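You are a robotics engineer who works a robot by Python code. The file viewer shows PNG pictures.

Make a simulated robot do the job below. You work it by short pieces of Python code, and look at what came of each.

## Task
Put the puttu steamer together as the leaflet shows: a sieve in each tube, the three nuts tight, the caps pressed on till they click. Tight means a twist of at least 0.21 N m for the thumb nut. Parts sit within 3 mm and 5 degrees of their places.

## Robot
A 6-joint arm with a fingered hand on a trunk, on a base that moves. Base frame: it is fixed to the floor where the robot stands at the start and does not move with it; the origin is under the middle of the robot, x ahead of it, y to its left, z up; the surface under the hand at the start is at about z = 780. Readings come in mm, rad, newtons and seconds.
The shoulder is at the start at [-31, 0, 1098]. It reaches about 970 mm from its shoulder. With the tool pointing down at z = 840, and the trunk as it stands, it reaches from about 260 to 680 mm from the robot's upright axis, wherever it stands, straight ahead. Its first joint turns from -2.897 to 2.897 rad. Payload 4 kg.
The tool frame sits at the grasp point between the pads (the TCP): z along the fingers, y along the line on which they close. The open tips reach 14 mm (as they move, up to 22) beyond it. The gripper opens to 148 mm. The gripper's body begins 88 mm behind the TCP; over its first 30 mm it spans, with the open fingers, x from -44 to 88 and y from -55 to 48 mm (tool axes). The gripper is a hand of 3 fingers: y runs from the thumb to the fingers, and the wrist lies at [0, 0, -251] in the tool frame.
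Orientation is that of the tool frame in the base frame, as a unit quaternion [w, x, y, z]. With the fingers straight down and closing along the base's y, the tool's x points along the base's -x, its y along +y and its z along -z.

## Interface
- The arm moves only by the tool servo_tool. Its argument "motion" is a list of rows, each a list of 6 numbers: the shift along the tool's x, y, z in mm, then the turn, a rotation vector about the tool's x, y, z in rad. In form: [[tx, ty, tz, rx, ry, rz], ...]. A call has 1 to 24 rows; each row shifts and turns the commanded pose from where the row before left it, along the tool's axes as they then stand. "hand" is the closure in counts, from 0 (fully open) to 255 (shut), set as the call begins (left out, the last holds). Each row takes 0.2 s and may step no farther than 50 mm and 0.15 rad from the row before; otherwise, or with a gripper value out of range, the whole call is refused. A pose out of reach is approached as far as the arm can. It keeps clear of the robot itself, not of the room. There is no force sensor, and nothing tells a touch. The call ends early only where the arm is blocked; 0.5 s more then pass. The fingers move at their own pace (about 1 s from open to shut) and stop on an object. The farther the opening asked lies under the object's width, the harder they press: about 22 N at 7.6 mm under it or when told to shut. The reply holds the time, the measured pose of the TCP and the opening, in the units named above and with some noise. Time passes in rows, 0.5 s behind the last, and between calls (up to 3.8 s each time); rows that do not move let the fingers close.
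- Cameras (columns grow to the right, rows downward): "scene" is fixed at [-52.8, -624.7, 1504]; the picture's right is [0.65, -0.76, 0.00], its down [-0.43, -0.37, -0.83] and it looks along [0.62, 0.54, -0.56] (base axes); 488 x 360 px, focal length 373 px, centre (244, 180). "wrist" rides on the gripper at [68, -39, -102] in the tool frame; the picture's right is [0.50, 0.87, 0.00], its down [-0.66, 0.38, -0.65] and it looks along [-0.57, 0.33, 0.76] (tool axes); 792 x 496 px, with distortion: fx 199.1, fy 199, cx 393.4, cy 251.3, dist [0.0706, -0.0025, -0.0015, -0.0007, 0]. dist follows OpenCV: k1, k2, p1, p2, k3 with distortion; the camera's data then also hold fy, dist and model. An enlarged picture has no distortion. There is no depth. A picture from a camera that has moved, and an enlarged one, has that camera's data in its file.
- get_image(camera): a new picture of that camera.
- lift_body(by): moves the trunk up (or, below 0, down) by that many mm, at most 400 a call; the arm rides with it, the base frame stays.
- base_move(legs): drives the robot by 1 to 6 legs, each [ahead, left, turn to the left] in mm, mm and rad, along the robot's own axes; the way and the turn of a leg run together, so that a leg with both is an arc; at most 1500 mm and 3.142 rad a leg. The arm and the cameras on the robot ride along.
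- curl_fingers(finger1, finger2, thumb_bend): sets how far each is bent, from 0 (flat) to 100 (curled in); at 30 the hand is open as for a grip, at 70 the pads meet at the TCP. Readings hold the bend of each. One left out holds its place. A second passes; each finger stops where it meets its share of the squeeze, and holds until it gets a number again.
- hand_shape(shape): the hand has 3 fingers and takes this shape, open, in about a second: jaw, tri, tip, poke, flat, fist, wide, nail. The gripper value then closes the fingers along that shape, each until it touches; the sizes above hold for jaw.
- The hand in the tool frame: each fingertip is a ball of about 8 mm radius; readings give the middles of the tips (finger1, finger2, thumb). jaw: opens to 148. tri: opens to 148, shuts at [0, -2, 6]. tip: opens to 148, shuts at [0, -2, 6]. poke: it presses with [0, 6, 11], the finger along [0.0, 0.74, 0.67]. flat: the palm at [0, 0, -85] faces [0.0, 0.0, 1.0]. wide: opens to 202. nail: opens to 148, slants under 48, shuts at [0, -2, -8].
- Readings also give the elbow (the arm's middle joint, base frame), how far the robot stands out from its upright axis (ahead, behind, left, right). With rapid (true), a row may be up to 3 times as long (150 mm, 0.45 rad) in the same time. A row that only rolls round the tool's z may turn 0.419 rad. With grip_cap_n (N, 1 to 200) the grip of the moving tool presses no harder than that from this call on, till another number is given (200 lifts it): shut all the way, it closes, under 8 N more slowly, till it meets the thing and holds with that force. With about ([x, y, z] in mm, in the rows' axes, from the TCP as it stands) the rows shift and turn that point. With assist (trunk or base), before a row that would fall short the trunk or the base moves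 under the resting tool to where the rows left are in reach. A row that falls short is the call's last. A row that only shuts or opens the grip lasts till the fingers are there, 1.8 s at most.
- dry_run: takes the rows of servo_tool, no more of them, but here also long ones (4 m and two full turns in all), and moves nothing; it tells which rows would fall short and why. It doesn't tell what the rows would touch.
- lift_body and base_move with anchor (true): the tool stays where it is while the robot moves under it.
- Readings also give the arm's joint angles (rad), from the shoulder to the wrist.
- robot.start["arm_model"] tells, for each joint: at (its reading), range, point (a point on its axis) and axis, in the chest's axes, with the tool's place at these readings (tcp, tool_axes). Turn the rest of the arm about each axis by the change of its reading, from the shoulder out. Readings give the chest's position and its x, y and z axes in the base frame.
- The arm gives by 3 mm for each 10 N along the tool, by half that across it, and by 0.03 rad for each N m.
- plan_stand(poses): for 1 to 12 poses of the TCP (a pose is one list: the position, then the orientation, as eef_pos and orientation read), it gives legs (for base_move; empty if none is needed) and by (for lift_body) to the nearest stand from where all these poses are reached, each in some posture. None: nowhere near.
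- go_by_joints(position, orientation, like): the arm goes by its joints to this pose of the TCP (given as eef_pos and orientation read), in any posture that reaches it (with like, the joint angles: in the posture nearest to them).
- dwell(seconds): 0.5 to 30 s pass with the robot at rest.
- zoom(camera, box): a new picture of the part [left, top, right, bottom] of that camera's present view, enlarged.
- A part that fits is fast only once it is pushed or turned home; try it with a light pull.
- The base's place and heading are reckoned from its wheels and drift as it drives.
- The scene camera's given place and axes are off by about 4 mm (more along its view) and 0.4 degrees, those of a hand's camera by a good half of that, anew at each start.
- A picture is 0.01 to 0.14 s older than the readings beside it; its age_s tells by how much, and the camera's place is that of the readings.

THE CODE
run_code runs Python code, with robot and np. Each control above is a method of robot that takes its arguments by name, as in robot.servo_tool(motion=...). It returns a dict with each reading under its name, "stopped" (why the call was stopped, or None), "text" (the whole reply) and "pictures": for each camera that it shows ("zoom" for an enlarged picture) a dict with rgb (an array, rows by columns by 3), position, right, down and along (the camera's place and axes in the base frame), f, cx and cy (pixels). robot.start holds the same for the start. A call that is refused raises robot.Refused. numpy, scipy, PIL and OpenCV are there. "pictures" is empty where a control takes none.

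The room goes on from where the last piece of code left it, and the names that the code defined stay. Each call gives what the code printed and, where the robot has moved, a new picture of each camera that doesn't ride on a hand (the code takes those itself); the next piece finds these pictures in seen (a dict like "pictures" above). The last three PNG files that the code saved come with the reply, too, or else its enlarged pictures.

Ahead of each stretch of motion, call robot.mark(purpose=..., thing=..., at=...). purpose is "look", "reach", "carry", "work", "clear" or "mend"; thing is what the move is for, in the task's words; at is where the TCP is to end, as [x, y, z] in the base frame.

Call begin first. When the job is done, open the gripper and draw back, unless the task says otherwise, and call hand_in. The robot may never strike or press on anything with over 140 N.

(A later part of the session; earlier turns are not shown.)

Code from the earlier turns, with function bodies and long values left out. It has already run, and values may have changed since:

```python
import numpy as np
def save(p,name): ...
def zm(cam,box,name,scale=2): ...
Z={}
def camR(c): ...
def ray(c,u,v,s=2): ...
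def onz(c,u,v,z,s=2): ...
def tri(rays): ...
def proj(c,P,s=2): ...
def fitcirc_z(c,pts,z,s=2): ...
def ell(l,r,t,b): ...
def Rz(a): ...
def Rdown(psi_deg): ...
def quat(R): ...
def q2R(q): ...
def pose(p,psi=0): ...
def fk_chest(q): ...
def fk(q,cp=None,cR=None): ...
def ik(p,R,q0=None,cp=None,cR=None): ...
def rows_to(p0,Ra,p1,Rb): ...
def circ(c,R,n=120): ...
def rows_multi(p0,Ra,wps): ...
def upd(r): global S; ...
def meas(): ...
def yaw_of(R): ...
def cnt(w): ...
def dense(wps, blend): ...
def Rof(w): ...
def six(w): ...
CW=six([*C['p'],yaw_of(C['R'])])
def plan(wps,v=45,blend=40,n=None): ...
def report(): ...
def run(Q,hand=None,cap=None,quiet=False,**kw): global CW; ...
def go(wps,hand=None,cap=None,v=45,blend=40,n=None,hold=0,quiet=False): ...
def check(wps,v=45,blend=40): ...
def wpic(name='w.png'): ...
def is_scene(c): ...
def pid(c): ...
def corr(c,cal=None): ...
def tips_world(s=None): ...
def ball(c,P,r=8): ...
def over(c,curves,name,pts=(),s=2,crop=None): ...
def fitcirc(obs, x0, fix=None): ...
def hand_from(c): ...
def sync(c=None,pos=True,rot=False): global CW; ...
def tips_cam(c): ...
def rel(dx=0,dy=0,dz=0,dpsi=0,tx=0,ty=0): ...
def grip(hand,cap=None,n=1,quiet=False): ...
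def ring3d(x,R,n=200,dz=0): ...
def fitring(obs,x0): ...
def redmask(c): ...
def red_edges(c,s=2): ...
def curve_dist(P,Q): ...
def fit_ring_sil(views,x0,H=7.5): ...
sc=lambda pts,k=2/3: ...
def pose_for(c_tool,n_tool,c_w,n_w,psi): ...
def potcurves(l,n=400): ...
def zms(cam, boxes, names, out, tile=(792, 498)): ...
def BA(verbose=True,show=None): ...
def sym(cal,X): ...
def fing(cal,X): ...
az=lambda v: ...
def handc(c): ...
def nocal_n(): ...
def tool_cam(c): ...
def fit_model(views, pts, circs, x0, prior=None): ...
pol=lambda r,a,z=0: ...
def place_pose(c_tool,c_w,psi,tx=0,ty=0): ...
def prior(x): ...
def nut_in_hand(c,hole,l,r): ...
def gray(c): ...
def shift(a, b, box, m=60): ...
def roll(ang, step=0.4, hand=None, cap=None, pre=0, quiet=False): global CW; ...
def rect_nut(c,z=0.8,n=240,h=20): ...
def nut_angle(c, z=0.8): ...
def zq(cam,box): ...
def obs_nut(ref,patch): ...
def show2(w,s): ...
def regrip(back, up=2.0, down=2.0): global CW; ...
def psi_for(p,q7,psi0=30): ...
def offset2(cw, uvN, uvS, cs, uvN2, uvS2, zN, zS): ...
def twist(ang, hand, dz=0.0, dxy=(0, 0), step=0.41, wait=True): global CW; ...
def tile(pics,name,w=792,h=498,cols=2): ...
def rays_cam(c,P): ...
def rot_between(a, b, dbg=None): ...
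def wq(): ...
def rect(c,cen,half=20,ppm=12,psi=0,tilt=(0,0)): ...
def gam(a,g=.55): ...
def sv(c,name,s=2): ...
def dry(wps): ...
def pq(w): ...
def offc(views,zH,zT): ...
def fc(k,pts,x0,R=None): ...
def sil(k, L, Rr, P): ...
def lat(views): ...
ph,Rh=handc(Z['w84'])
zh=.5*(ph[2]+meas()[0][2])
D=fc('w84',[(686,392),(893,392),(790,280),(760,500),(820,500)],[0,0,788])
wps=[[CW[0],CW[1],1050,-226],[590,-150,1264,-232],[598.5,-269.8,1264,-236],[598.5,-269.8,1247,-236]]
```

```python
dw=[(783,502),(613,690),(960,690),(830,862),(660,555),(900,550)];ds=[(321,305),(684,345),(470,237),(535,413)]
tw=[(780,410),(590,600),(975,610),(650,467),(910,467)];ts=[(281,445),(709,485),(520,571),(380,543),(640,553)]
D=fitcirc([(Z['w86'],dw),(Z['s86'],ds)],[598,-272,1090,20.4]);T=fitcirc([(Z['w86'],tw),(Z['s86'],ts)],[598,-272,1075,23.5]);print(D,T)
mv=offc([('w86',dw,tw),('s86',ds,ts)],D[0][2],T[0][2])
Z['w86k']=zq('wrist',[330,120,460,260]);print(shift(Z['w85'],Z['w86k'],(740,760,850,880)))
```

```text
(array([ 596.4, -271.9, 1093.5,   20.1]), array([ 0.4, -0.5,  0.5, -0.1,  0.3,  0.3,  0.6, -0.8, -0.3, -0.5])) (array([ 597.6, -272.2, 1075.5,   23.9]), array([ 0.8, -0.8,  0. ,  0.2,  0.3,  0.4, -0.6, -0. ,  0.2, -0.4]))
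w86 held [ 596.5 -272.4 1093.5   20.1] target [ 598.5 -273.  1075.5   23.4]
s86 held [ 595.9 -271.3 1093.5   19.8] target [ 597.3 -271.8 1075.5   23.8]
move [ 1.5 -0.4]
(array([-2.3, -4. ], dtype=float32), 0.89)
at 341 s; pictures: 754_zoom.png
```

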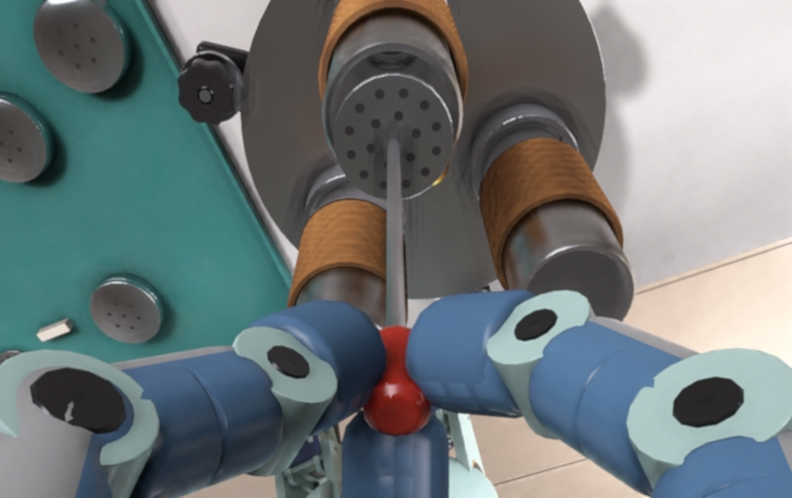

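```python
z0=CW[2];zh=1248.2
go([rel(1.4,-.4,-6),rel(1.4,-.4,-30)],v=12,blend=4)
Z['w87']=zm('wrist',[330,120,460,260],'w87.png');Z['s87']=zm('scene',[291,136,331,172],'s87.png');print(handc(Z['w87'])[0])
```

```text
t 342.1 pos [ 598.3 -273.  1217.2] yaw 123.90 | err [-1.6, -2.8, 0.2] mrad [-0.8, 2.7, -1.8] | w 8.5 tips [[8.6, 5.6, 4.8], [-7.7, 5.0, 3.8], [-0.1, -8.8, 4.5]] q [0.56, 0.37, 0.0, 1.23, 0.05, 1.46, 1.99] stop None
[ 600.4 -271.9 1217.6]
at 342 s; pictures: scene, w87.png, s87.png
```

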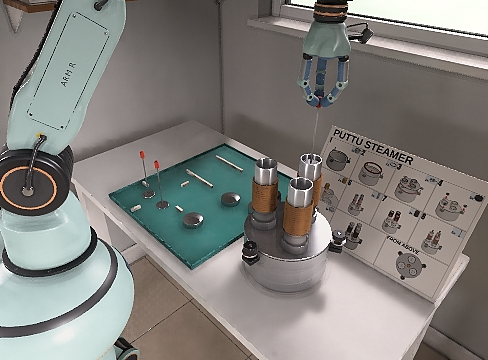

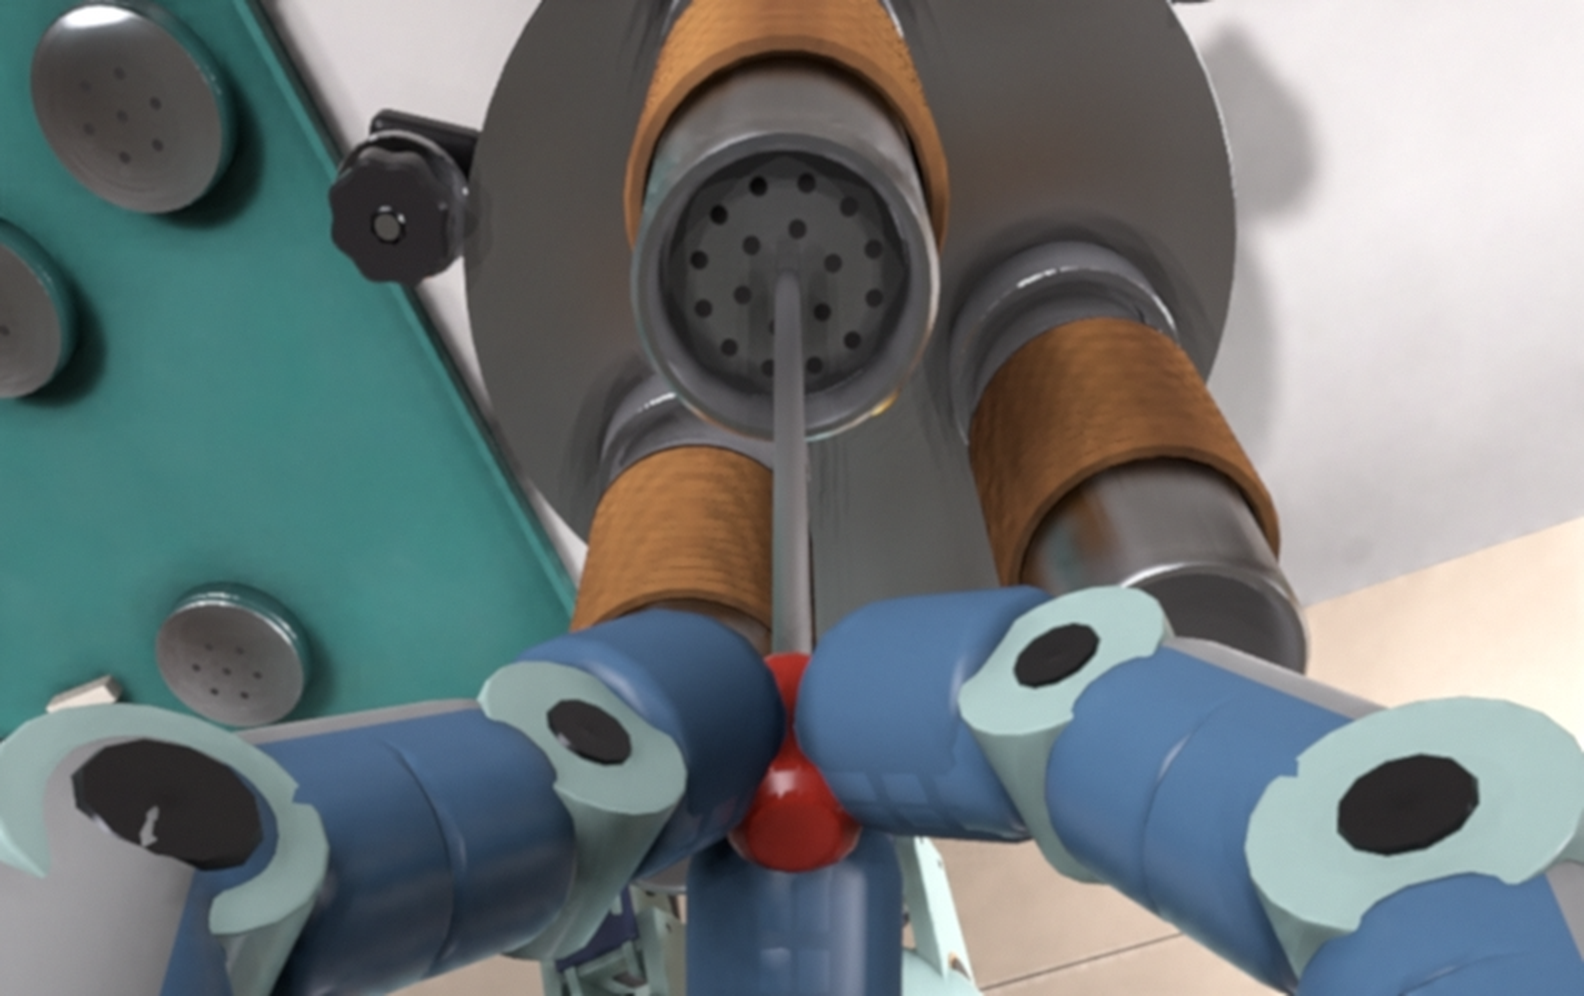

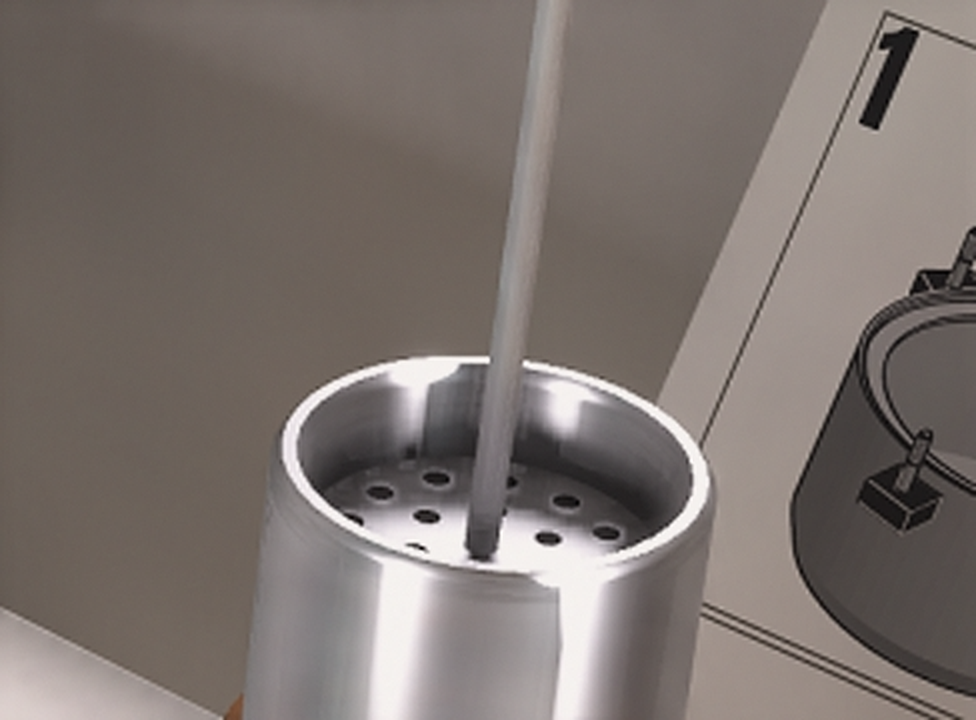

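```python
go([rel(-1,0.3,1090.5-1217.4)],v=24)
Z['w88']=zm('wrist',[330,140,460,280],'w88.png');Z['s88']=zm('scene',[291,136,331,172],'s88.png');print(handc(Z['w88'])[0])
```

```text
t 343.9 pos [ 598.6 -272.9 1090.3] yaw 123.90 | err [-0.3, -3.0, 0.2] mrad [-0.8, 2.7, -1.8] | w 8.5 tips [[8.6, 5.6, 4.8], [-7.7, 5.0, 3.8], [-0.1, -8.8, 4.5]] q [0.54, 0.44, 0.0, 1.5, 0.05, 1.12, 1.99] stop None
[ 598.7 -272.5 1089.3]
at 344 s; pictures: scene, w88.png, s88.png
```

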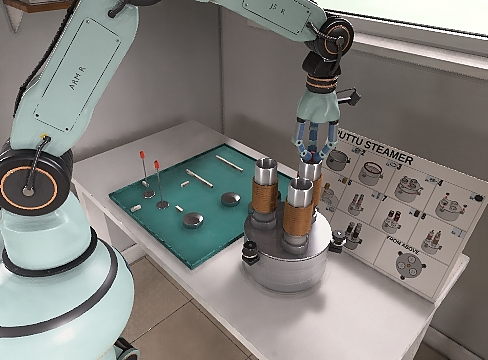

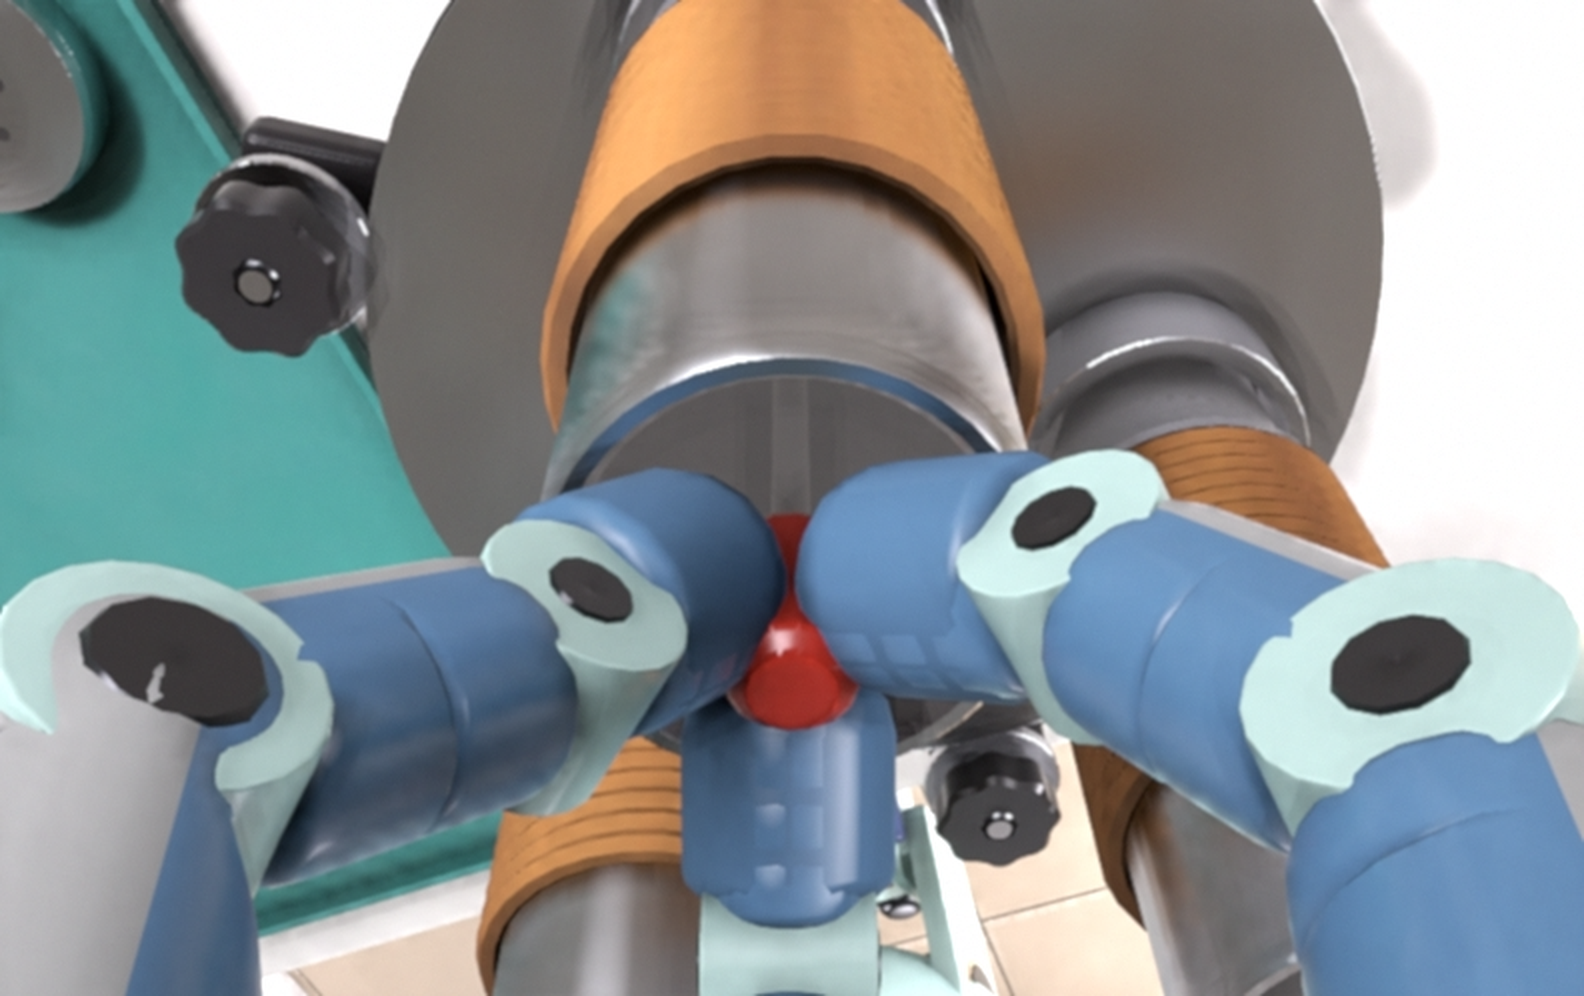

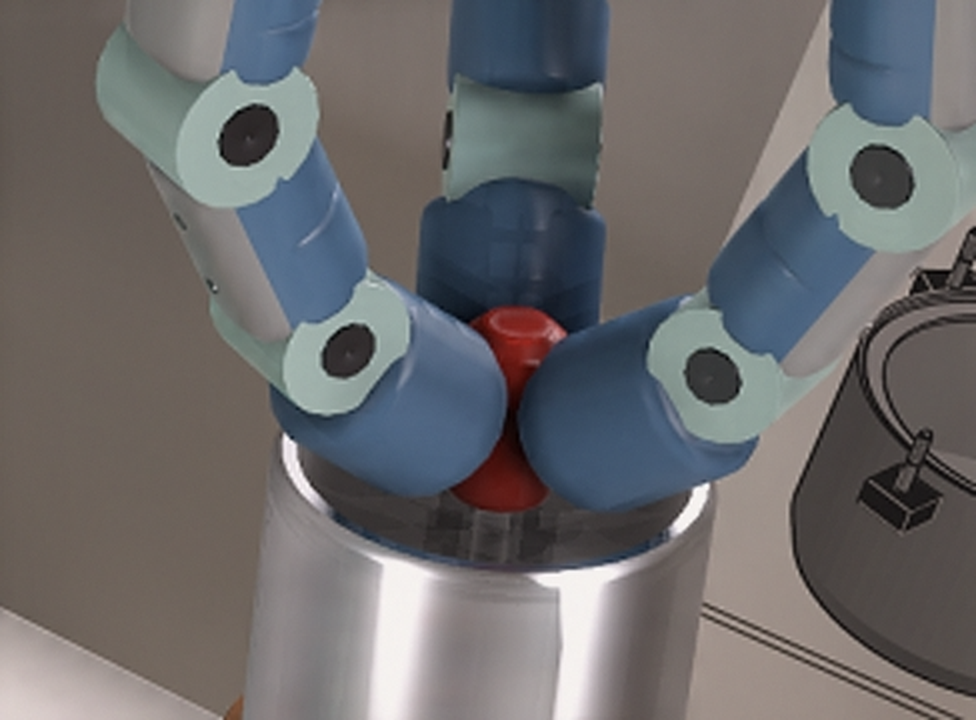

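```python
print(tri([ray(corr(Z['w88']),795,688),ray(corr(Z['s88']),514,322)]))
robot.mark(purpose='clear',thing='sieve',at=[598,-272,1112])
grip(cnt(17),cap=200)
Z['w89']=zm('wrist',[330,140,460,280],'w89.png');Z['s89']=zm('scene',[291,136,331,172],'s89.png')
```

```text
(array([ 598.8, -272.3, 1092.1]), [1.02, 1.02])
t 345.2 pos [ 597.8 -271.8 1090.4] yaw 123.90 | err [-1.1, -1.9, 0.3] mrad [-0.8, 2.7, -1.8] | w 15.9 tips [[14.0, 7.9, 5.5], [-14.2, 8.2, 5.1], [-1.2, -15.9, 6.4]] q [0.54, 0.44, 0.0, 1.5, 0.05, 1.12, 1.99] stop None
at 345 s; pictures: scene, w89.png, s89.png
```

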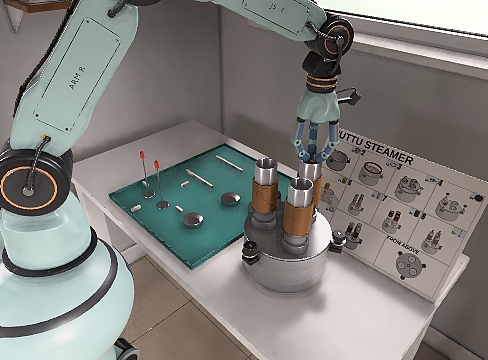

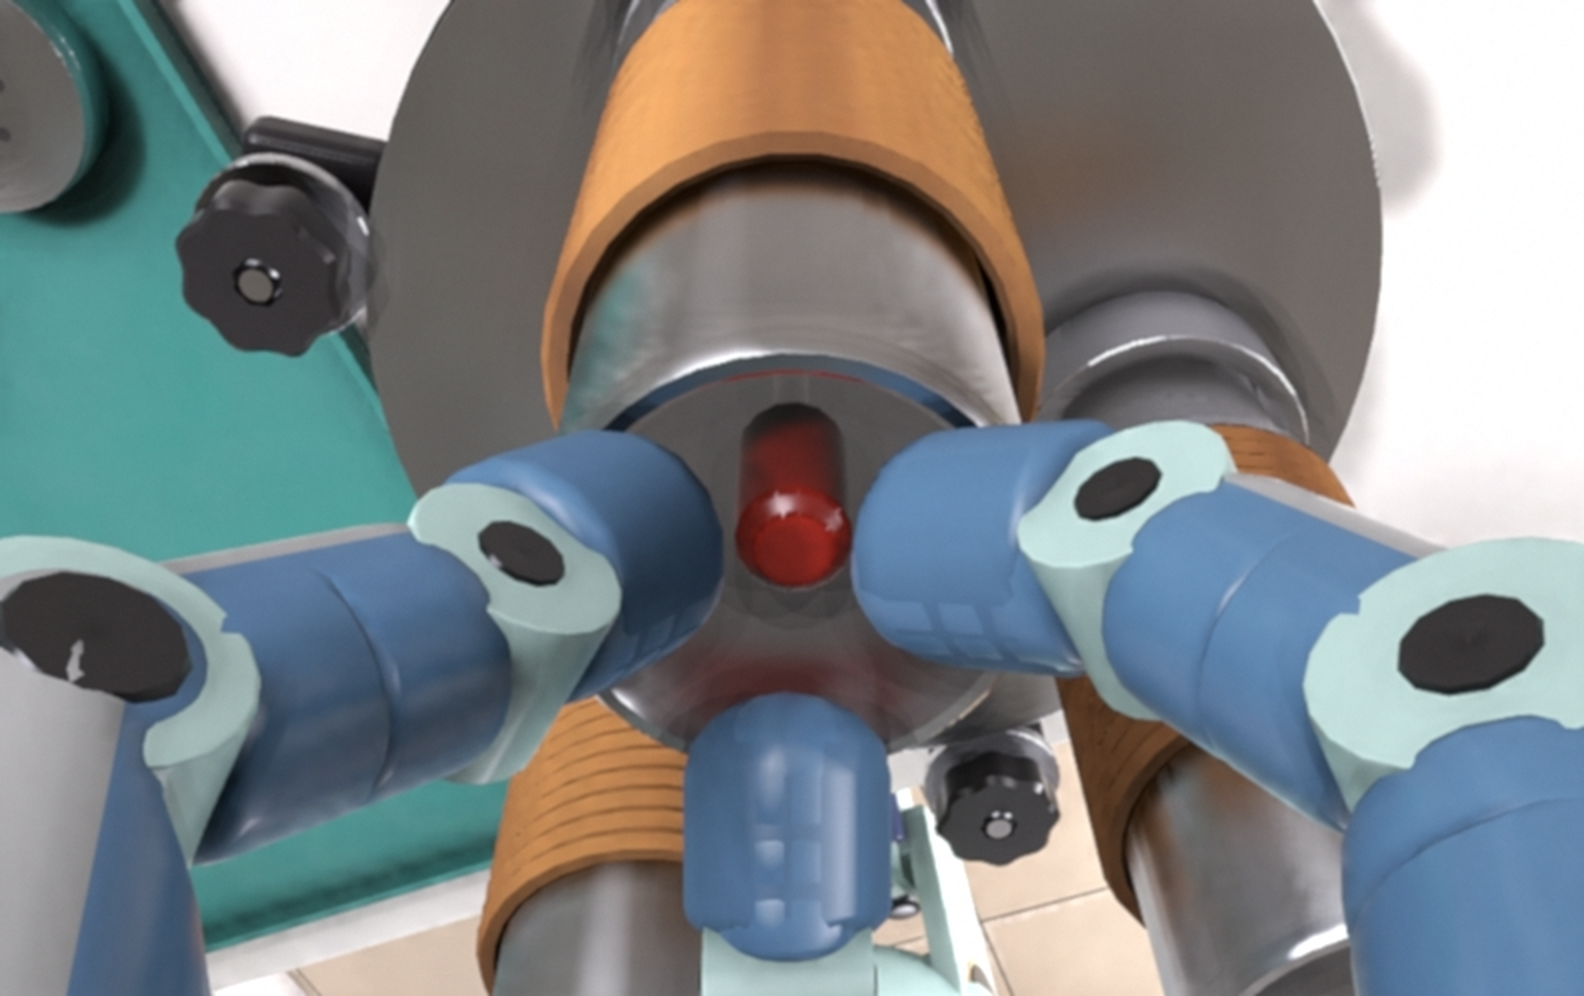

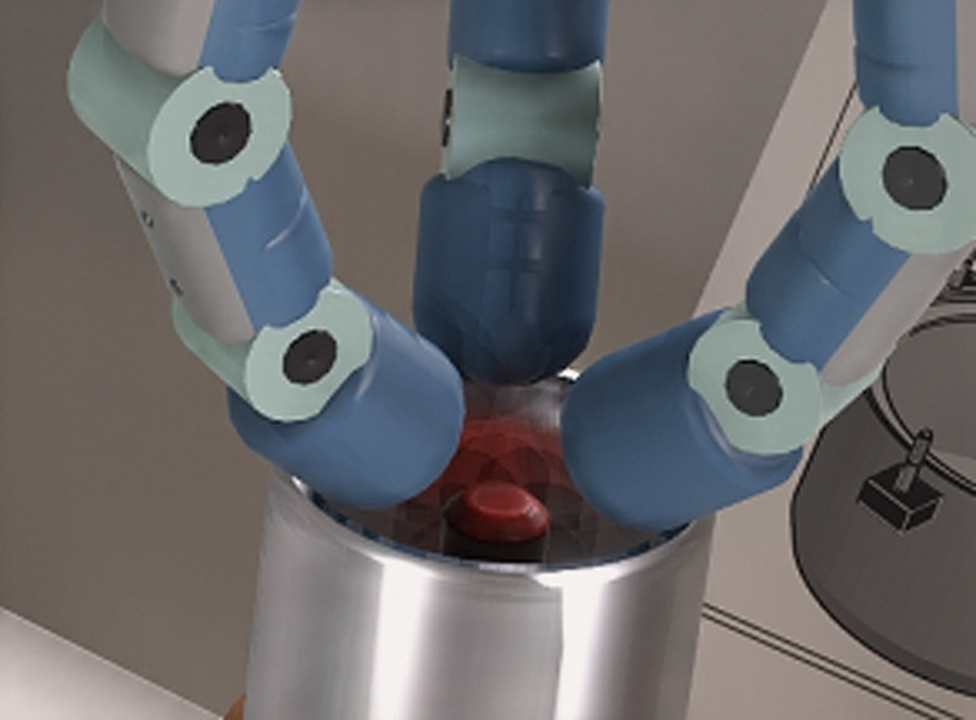

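```python
print(tri([ray(corr(Z['w89']),794,546),ray(corr(Z['s89']),497,500)]))
robot.mark(purpose='reach',thing='sieve',at=[485,163,946])
wps=[rel(0,0,32),[555,-110,1115,-224],[484.8,164.3,1020,-205],[484.8,164.3,975,-205]]
check(wps,blend=15);go(wps,blend=15)
Z['w90']=zm('wrist',[330,90,460,240],'w90.png');print(handc(Z['w90'])[0])
```

```text
(array([ 599.2, -271.4, 1069.4]), [0.3, 0.3])
14 rows
every row is in reach
t 348.5 pos [487.3 163.  977.2] yaw 154.59 | err [2.5, -1.3, 2.2] mrad [-0.4, -2.0, -7.1] | w 17.4 tips [[14.0, 7.9, 5.5], [-14.2, 8.2, 5.1], [-1.2, -15.9, 6.4]] q [-0.43, 0.27, 0.0, 2.17, -0.07, 0.61, 2.5] stop None
[488.5 163.8 977.1]
at 348 s; pictures: scene, w90.png
```

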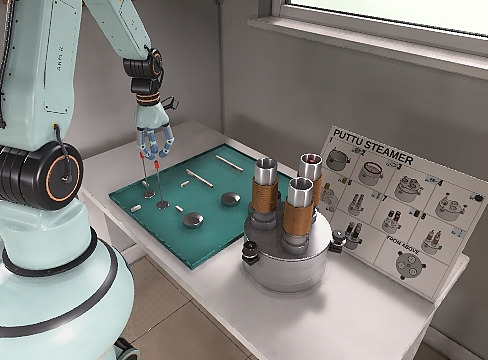

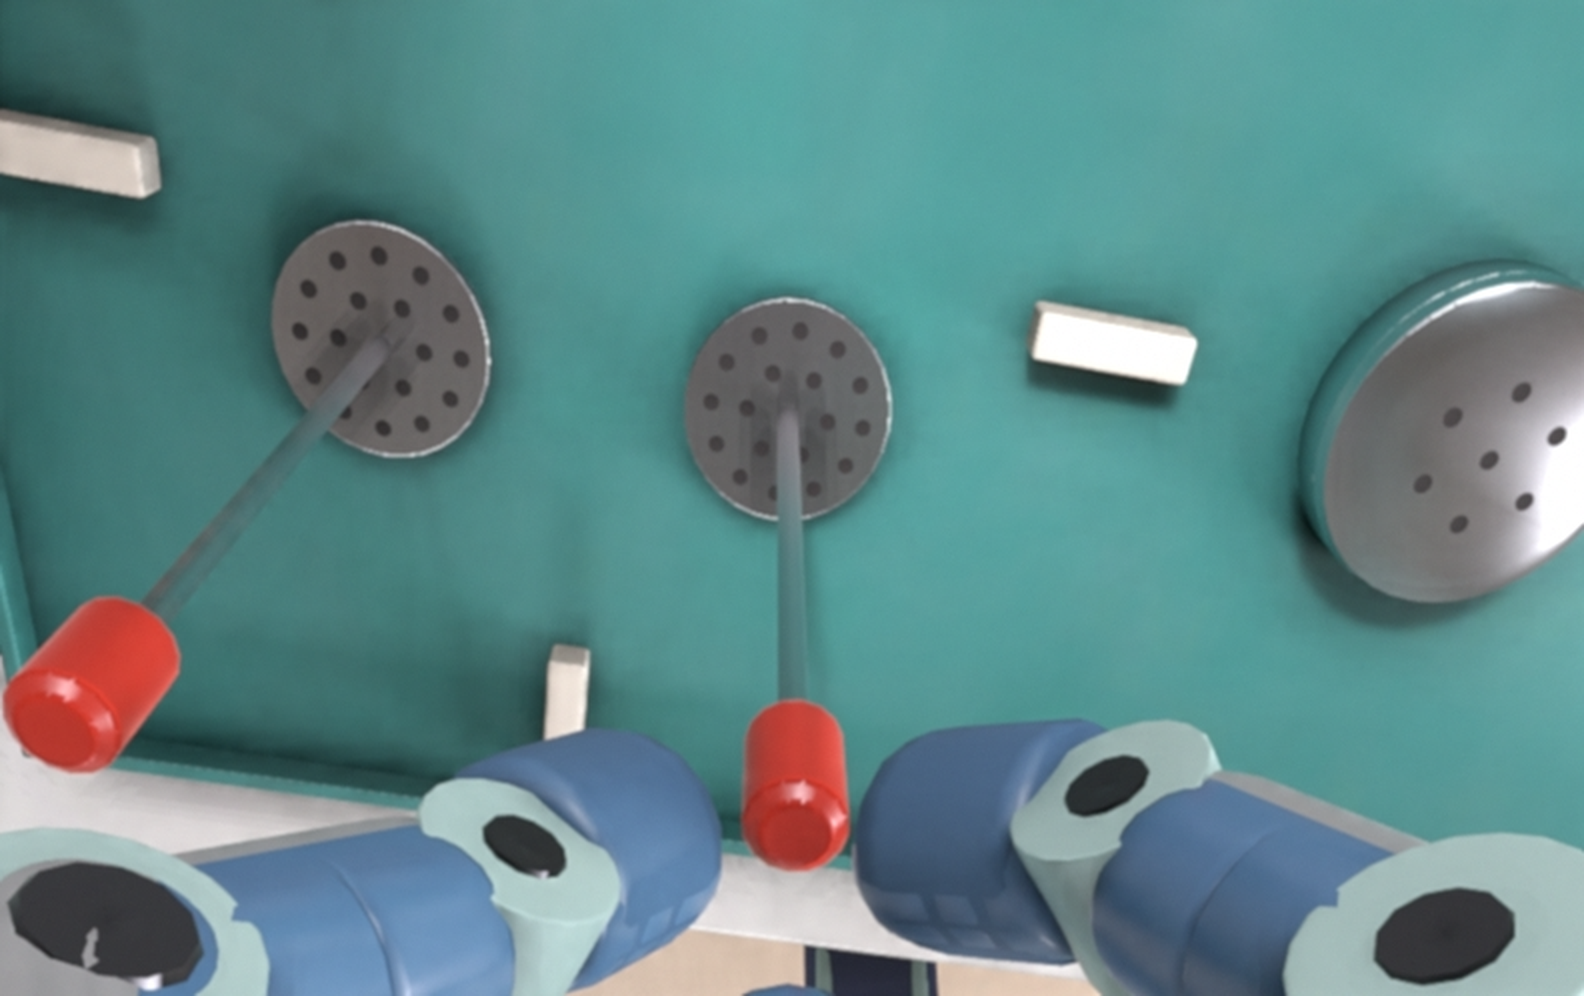

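```python
ph,Rh=handc(Z['w90']);zh=.5*(ph[2]+meas()[0][2])
K=tri([ray(corr(Z['w90']),797,832),ray(corr(Z['s82s']),544,178)]);print(K,tri([ray(corr(Z['w90']),54,733),ray(corr(Z['s82s']),394,79)]))
K=onz(corr(Z['w90']),797,832,946.8+ph[2]-zh);d=K[:2]-ph[:2];print(K,d,fc('w90',[(684,408),(892,408),(788,297),(760,516),(820,516)],[0,0,789]))
go([rel(d[0],d[1],-8),rel(d[0],d[1],946.5-zh)],v=16,blend=6,hand=cnt(26))
grip(255,cap=10)
Z['w91']=zm('wrist',[330,120,460,260],'w91.png');print(handc(Z['w91'])[0])
```

```text
(array([484.4, 162.3, 946.5]), [0.21, 0.21]) (array([490.7, 240.3, 946.6]), [0.76, 0.76])
[484.4 162.5 946.8] [-4.1 -1.3] (array([483.9, 162.7, 789. ,  20.5]), 0.2)
t 349.4 pos [484.  162.1 946. ] yaw 154.59 | err [3.29, -0.9, 1.67] mrad [-0.4, -2.0, -7.1] | w 26.8 tips [[17.9, 9.9, 6.6], [-18.0, 11.4, 4.2], [-0.4, -20.8, 6.6]] q [-0.43, 0.33, 0.0, 2.2, -0.08, 0.52, 2.51] stop None
t 350.7 pos [483.9 162.1 946. ] yaw 154.59 | err [3.19, -0.9, 1.67] mrad [-0.4, -2.0, -7.1] | w 7.6 tips [[9.9, 6.1, 6.6], [-11.7, 6.1, 5.1], [0.2, -9.6, 5.2]] q [-0.43, 0.33, 0.0, 2.2, -0.08, 0.52, 2.51] stop None
[484.6 162.3 946.2]
at 351 s; pictures: scene, w91.png
```

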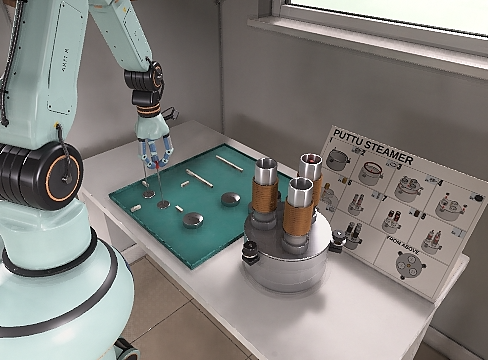

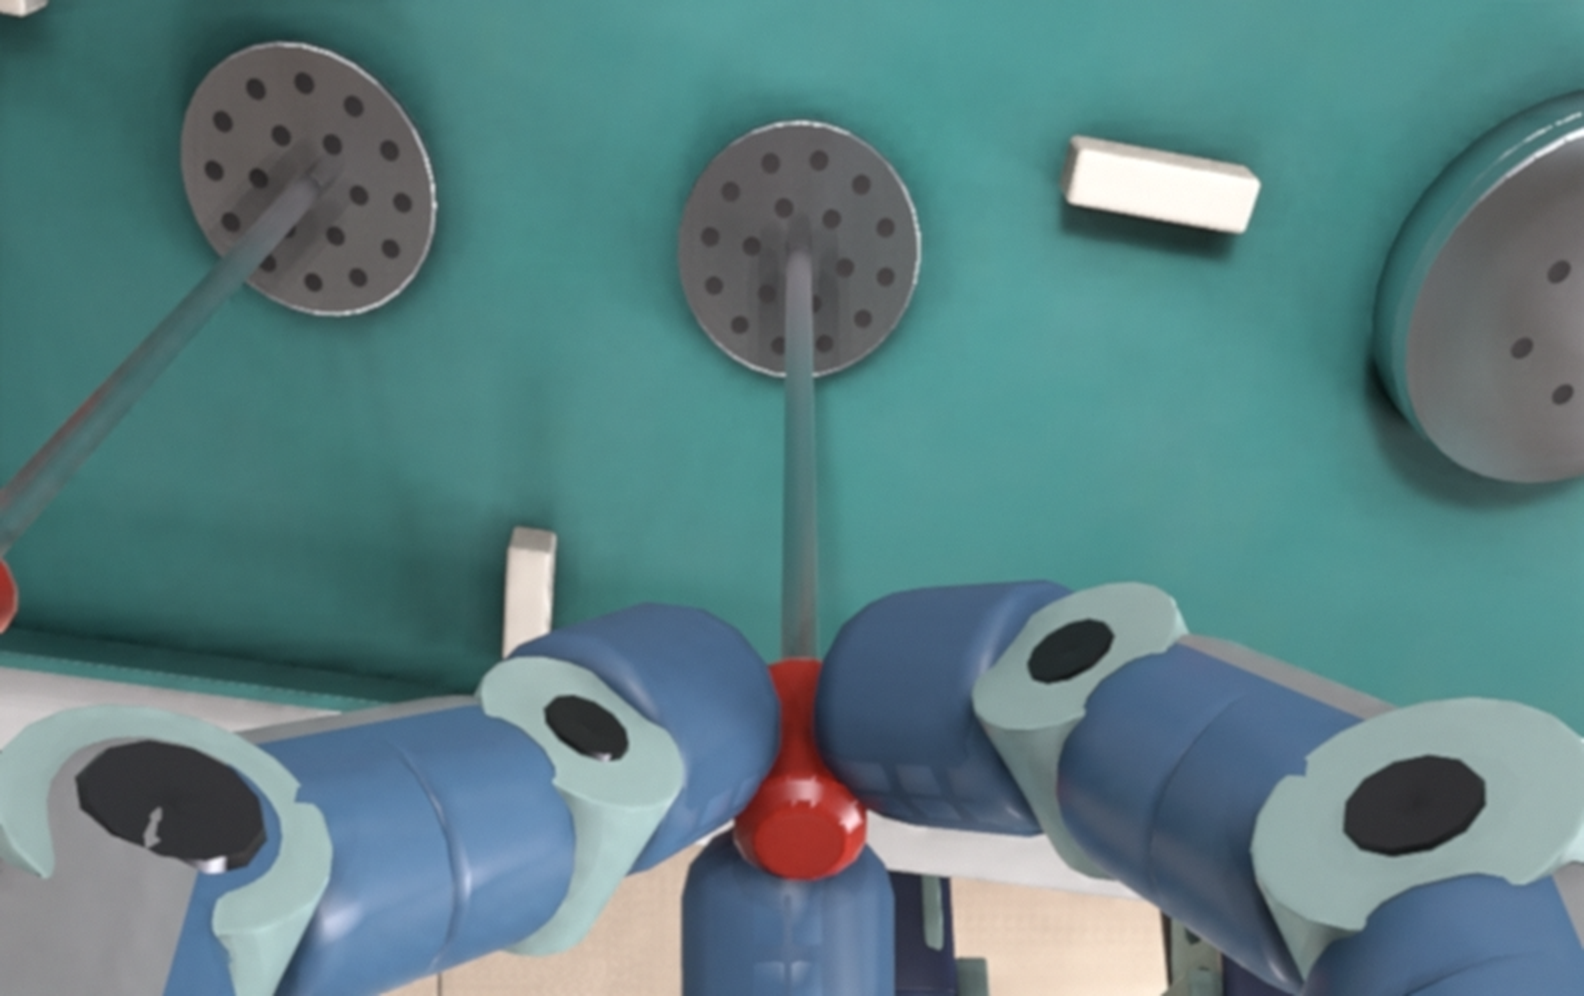

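```python
robot.mark(purpose='carry',thing='sieve',at=[499,-310,1090])
wps=[[CW[0],CW[1],1030,-205],[494,-90,1266,-222],[500,-308.3,1264,-236],[500,-308.3,1245,-236]]
check(wps,blend=50);go(wps,blend=50,v=38)
Z['w92']=zm('wrist',[345,90,445,190],'w92.png');Z['s92']=zm('scene',[281,160,321,196],'s92.png');print(handc(Z['w92'])[0])
```

```text
16 rows
every row is in reach
t 355.0 pos [ 497.8 -310.3 1243.8] yaw 123.54 | err [-2.2, -2.0, -1.2] mrad [-0.8, 2.7, -8.1] | w 7.6 tips [[9.9, 6.1, 6.6], [-11.7, 6.1, 5.1], [0.4, -9.1, 4.6]] q [0.74, 0.2, 0.0, 1.42, 0.07, 1.45, 1.8] stop None
[ 500.7 -309.7 1244.6]
at 355 s; pictures: scene, w92.png, s92.png
```

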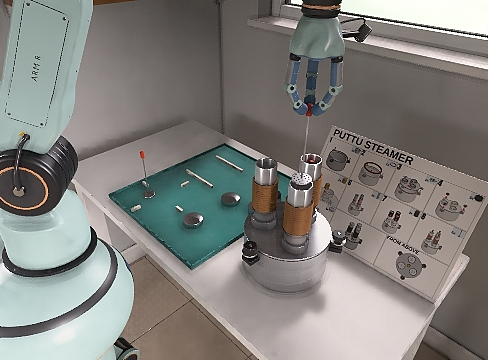

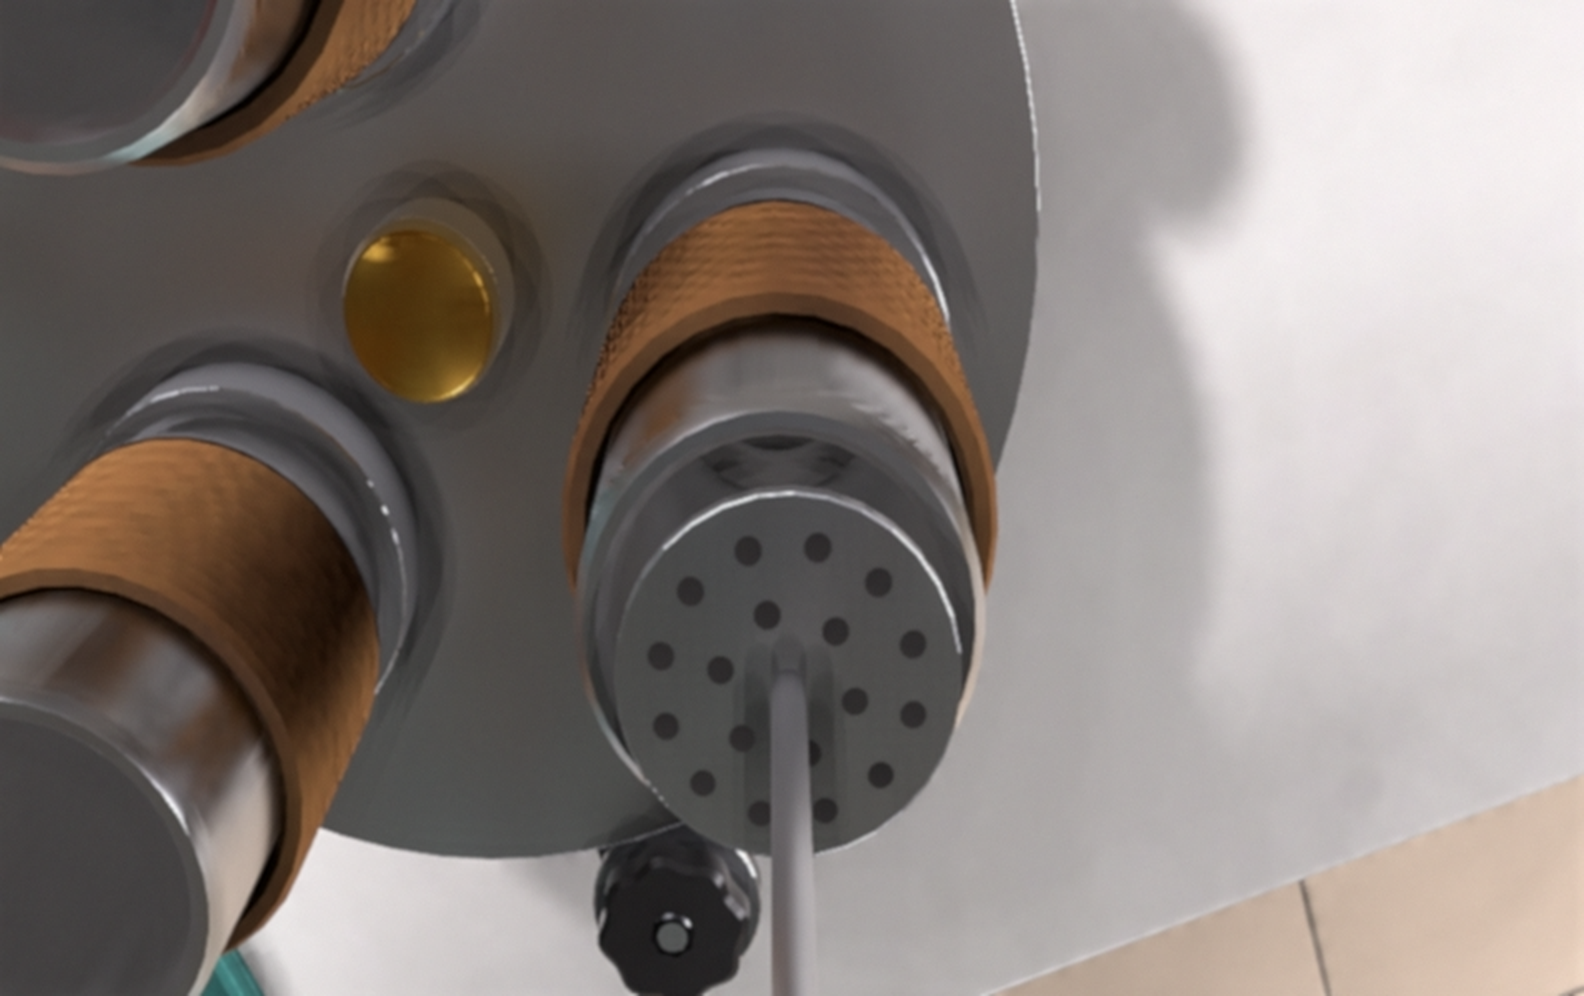

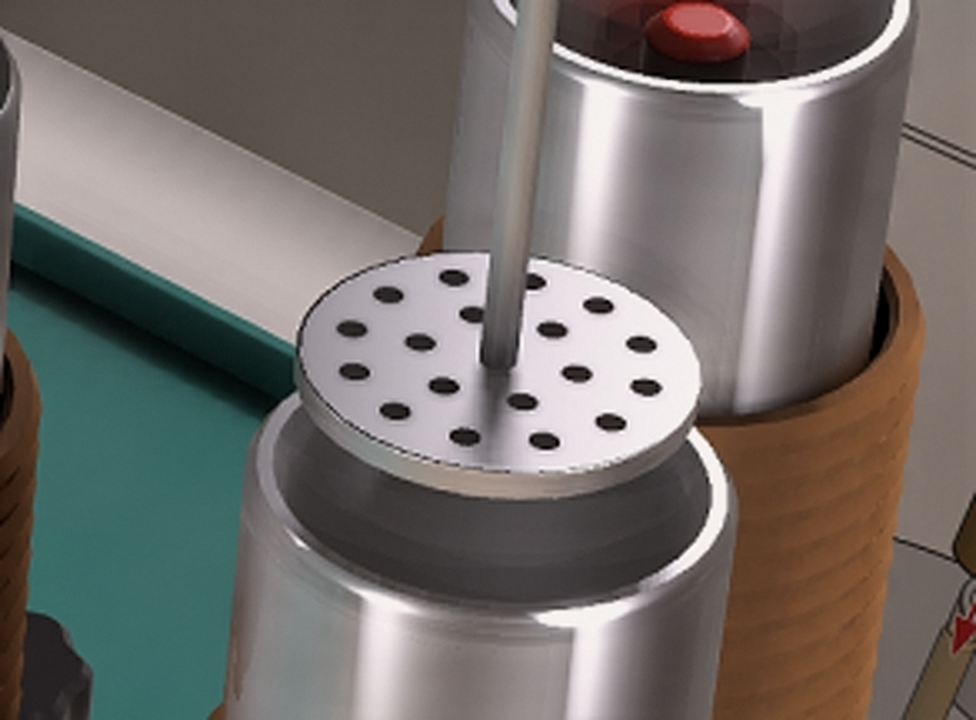

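```python
dw=[(786,492),(616,680),(963,680),(835,852),(664,546),(905,541)];ds=[(297,345),(701,385),(470,252),(530,473)]
tw=[(779,411),(589,605),(975,612),(650,467),(910,469)];ts=[(256,465),(729,500),(520,605),(380,580),(650,582)]
D=fitcirc([(Z['w92'],dw),(Z['s92'],ds)],[499,-310,1090,20.4]);T=fitcirc([(Z['w92'],tw),(Z['s92'],ts)],[499,-310,1075,23.5]);print(D,T)
mv=offc([('w92',dw,tw),('s92',ds,ts)],D[0][2],T[0][2])
```

```text
(array([ 499. , -309.8, 1089.8,   20.2]), array([ 0.4, -0.6,  0.4, -0.3,  0.2,  0.3,  0.6, -0.7, -0. , -0.3])) (array([ 500.2, -309.5, 1075.8,   23.9]), array([ 0.9, -0.9, -0.1,  0.2,  0.3,  0.5, -0.5, -0.1,  0.3, -0.5]))
w92 held [ 499.2 -310.3 1089.8   20.1] target [ 501.3 -310.5 1075.8   23.2]
s92 held [ 498.6 -309.3 1089.8   20.1] target [ 500.  -309.  1075.8   23.9]
move [1.4 0.2]
at 355 s; pictures: none, as the robot has not moved
```

```python
def redc(c):
    I=np.asarray(c['rgb']).astype(float);m=(I[...,0]>1.9*I[...,1]+10)&(I[...,0]>1.9*I[...,2]+10);m[:,:330]=0;m[:,470:]=0;m[:290]=0
    v,u=np.nonzero(m);return np.array([u.mean(),v.max(),m.sum()])
a=zq('wrist',[330,120,460,260])
go([rel(1.3,.2,-5),rel(1.3,.2,-27)],v=12,blend=4)
Z['w93']=zm('wrist',[330,120,460,260],'w93.png');ra,rb=redc(a),redc(Z['w93']);zh=.5*(handc(Z['w93'])[0][2]+meas()[0][2]);print(ra,rb,zh)
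if np.abs(ra-rb)[:2].max()<6 and abs(zh-CW[2])<3:
    go([rel(-1.5,0.3,1089.3-zh)],v=24)
    Z['w94']=zm('wrist',[330,140,460,280],'w94.png');Z['s94']=zm('scene',[281,160,321,196],'s94.png');print(handc(Z['w94'])[0])
```

```text
t 356.2 pos [ 500.  -310.7 1219.3] yaw 123.54 | err [-1.3, -2.6, 1.3] mrad [-0.8, 2.7, -8.1] | w 7.6 tips [[9.9, 6.1, 6.6], [-11.7, 6.1, 5.1], [0.4, -9.1, 4.6]] q [0.74, 0.21, 0.0, 1.49, 0.07, 1.37, 1.8] stop None
[ 400.6  437.  3078. ] [ 400.5  437.  3094. ] 1218.79125499232
t 358.1 pos [ 497.5 -310.1 1089.5] yaw 123.54 | err [-2.3, -2.3, 0.99] mrad [-0.8, 2.7, -8.1] | w 7.4 tips [[8.8, 3.8, 5.0], [-10.4, 5.1, 5.2], [0.3, -8.3, 5.0]] q [0.72, 0.29, 0.0, 1.75, 0.08, 1.03, 1.8] stop None
[ 498.8 -309.1 1090.3]
at 358 s; pictures: scene, w93.png, w94.png, s94.png
```

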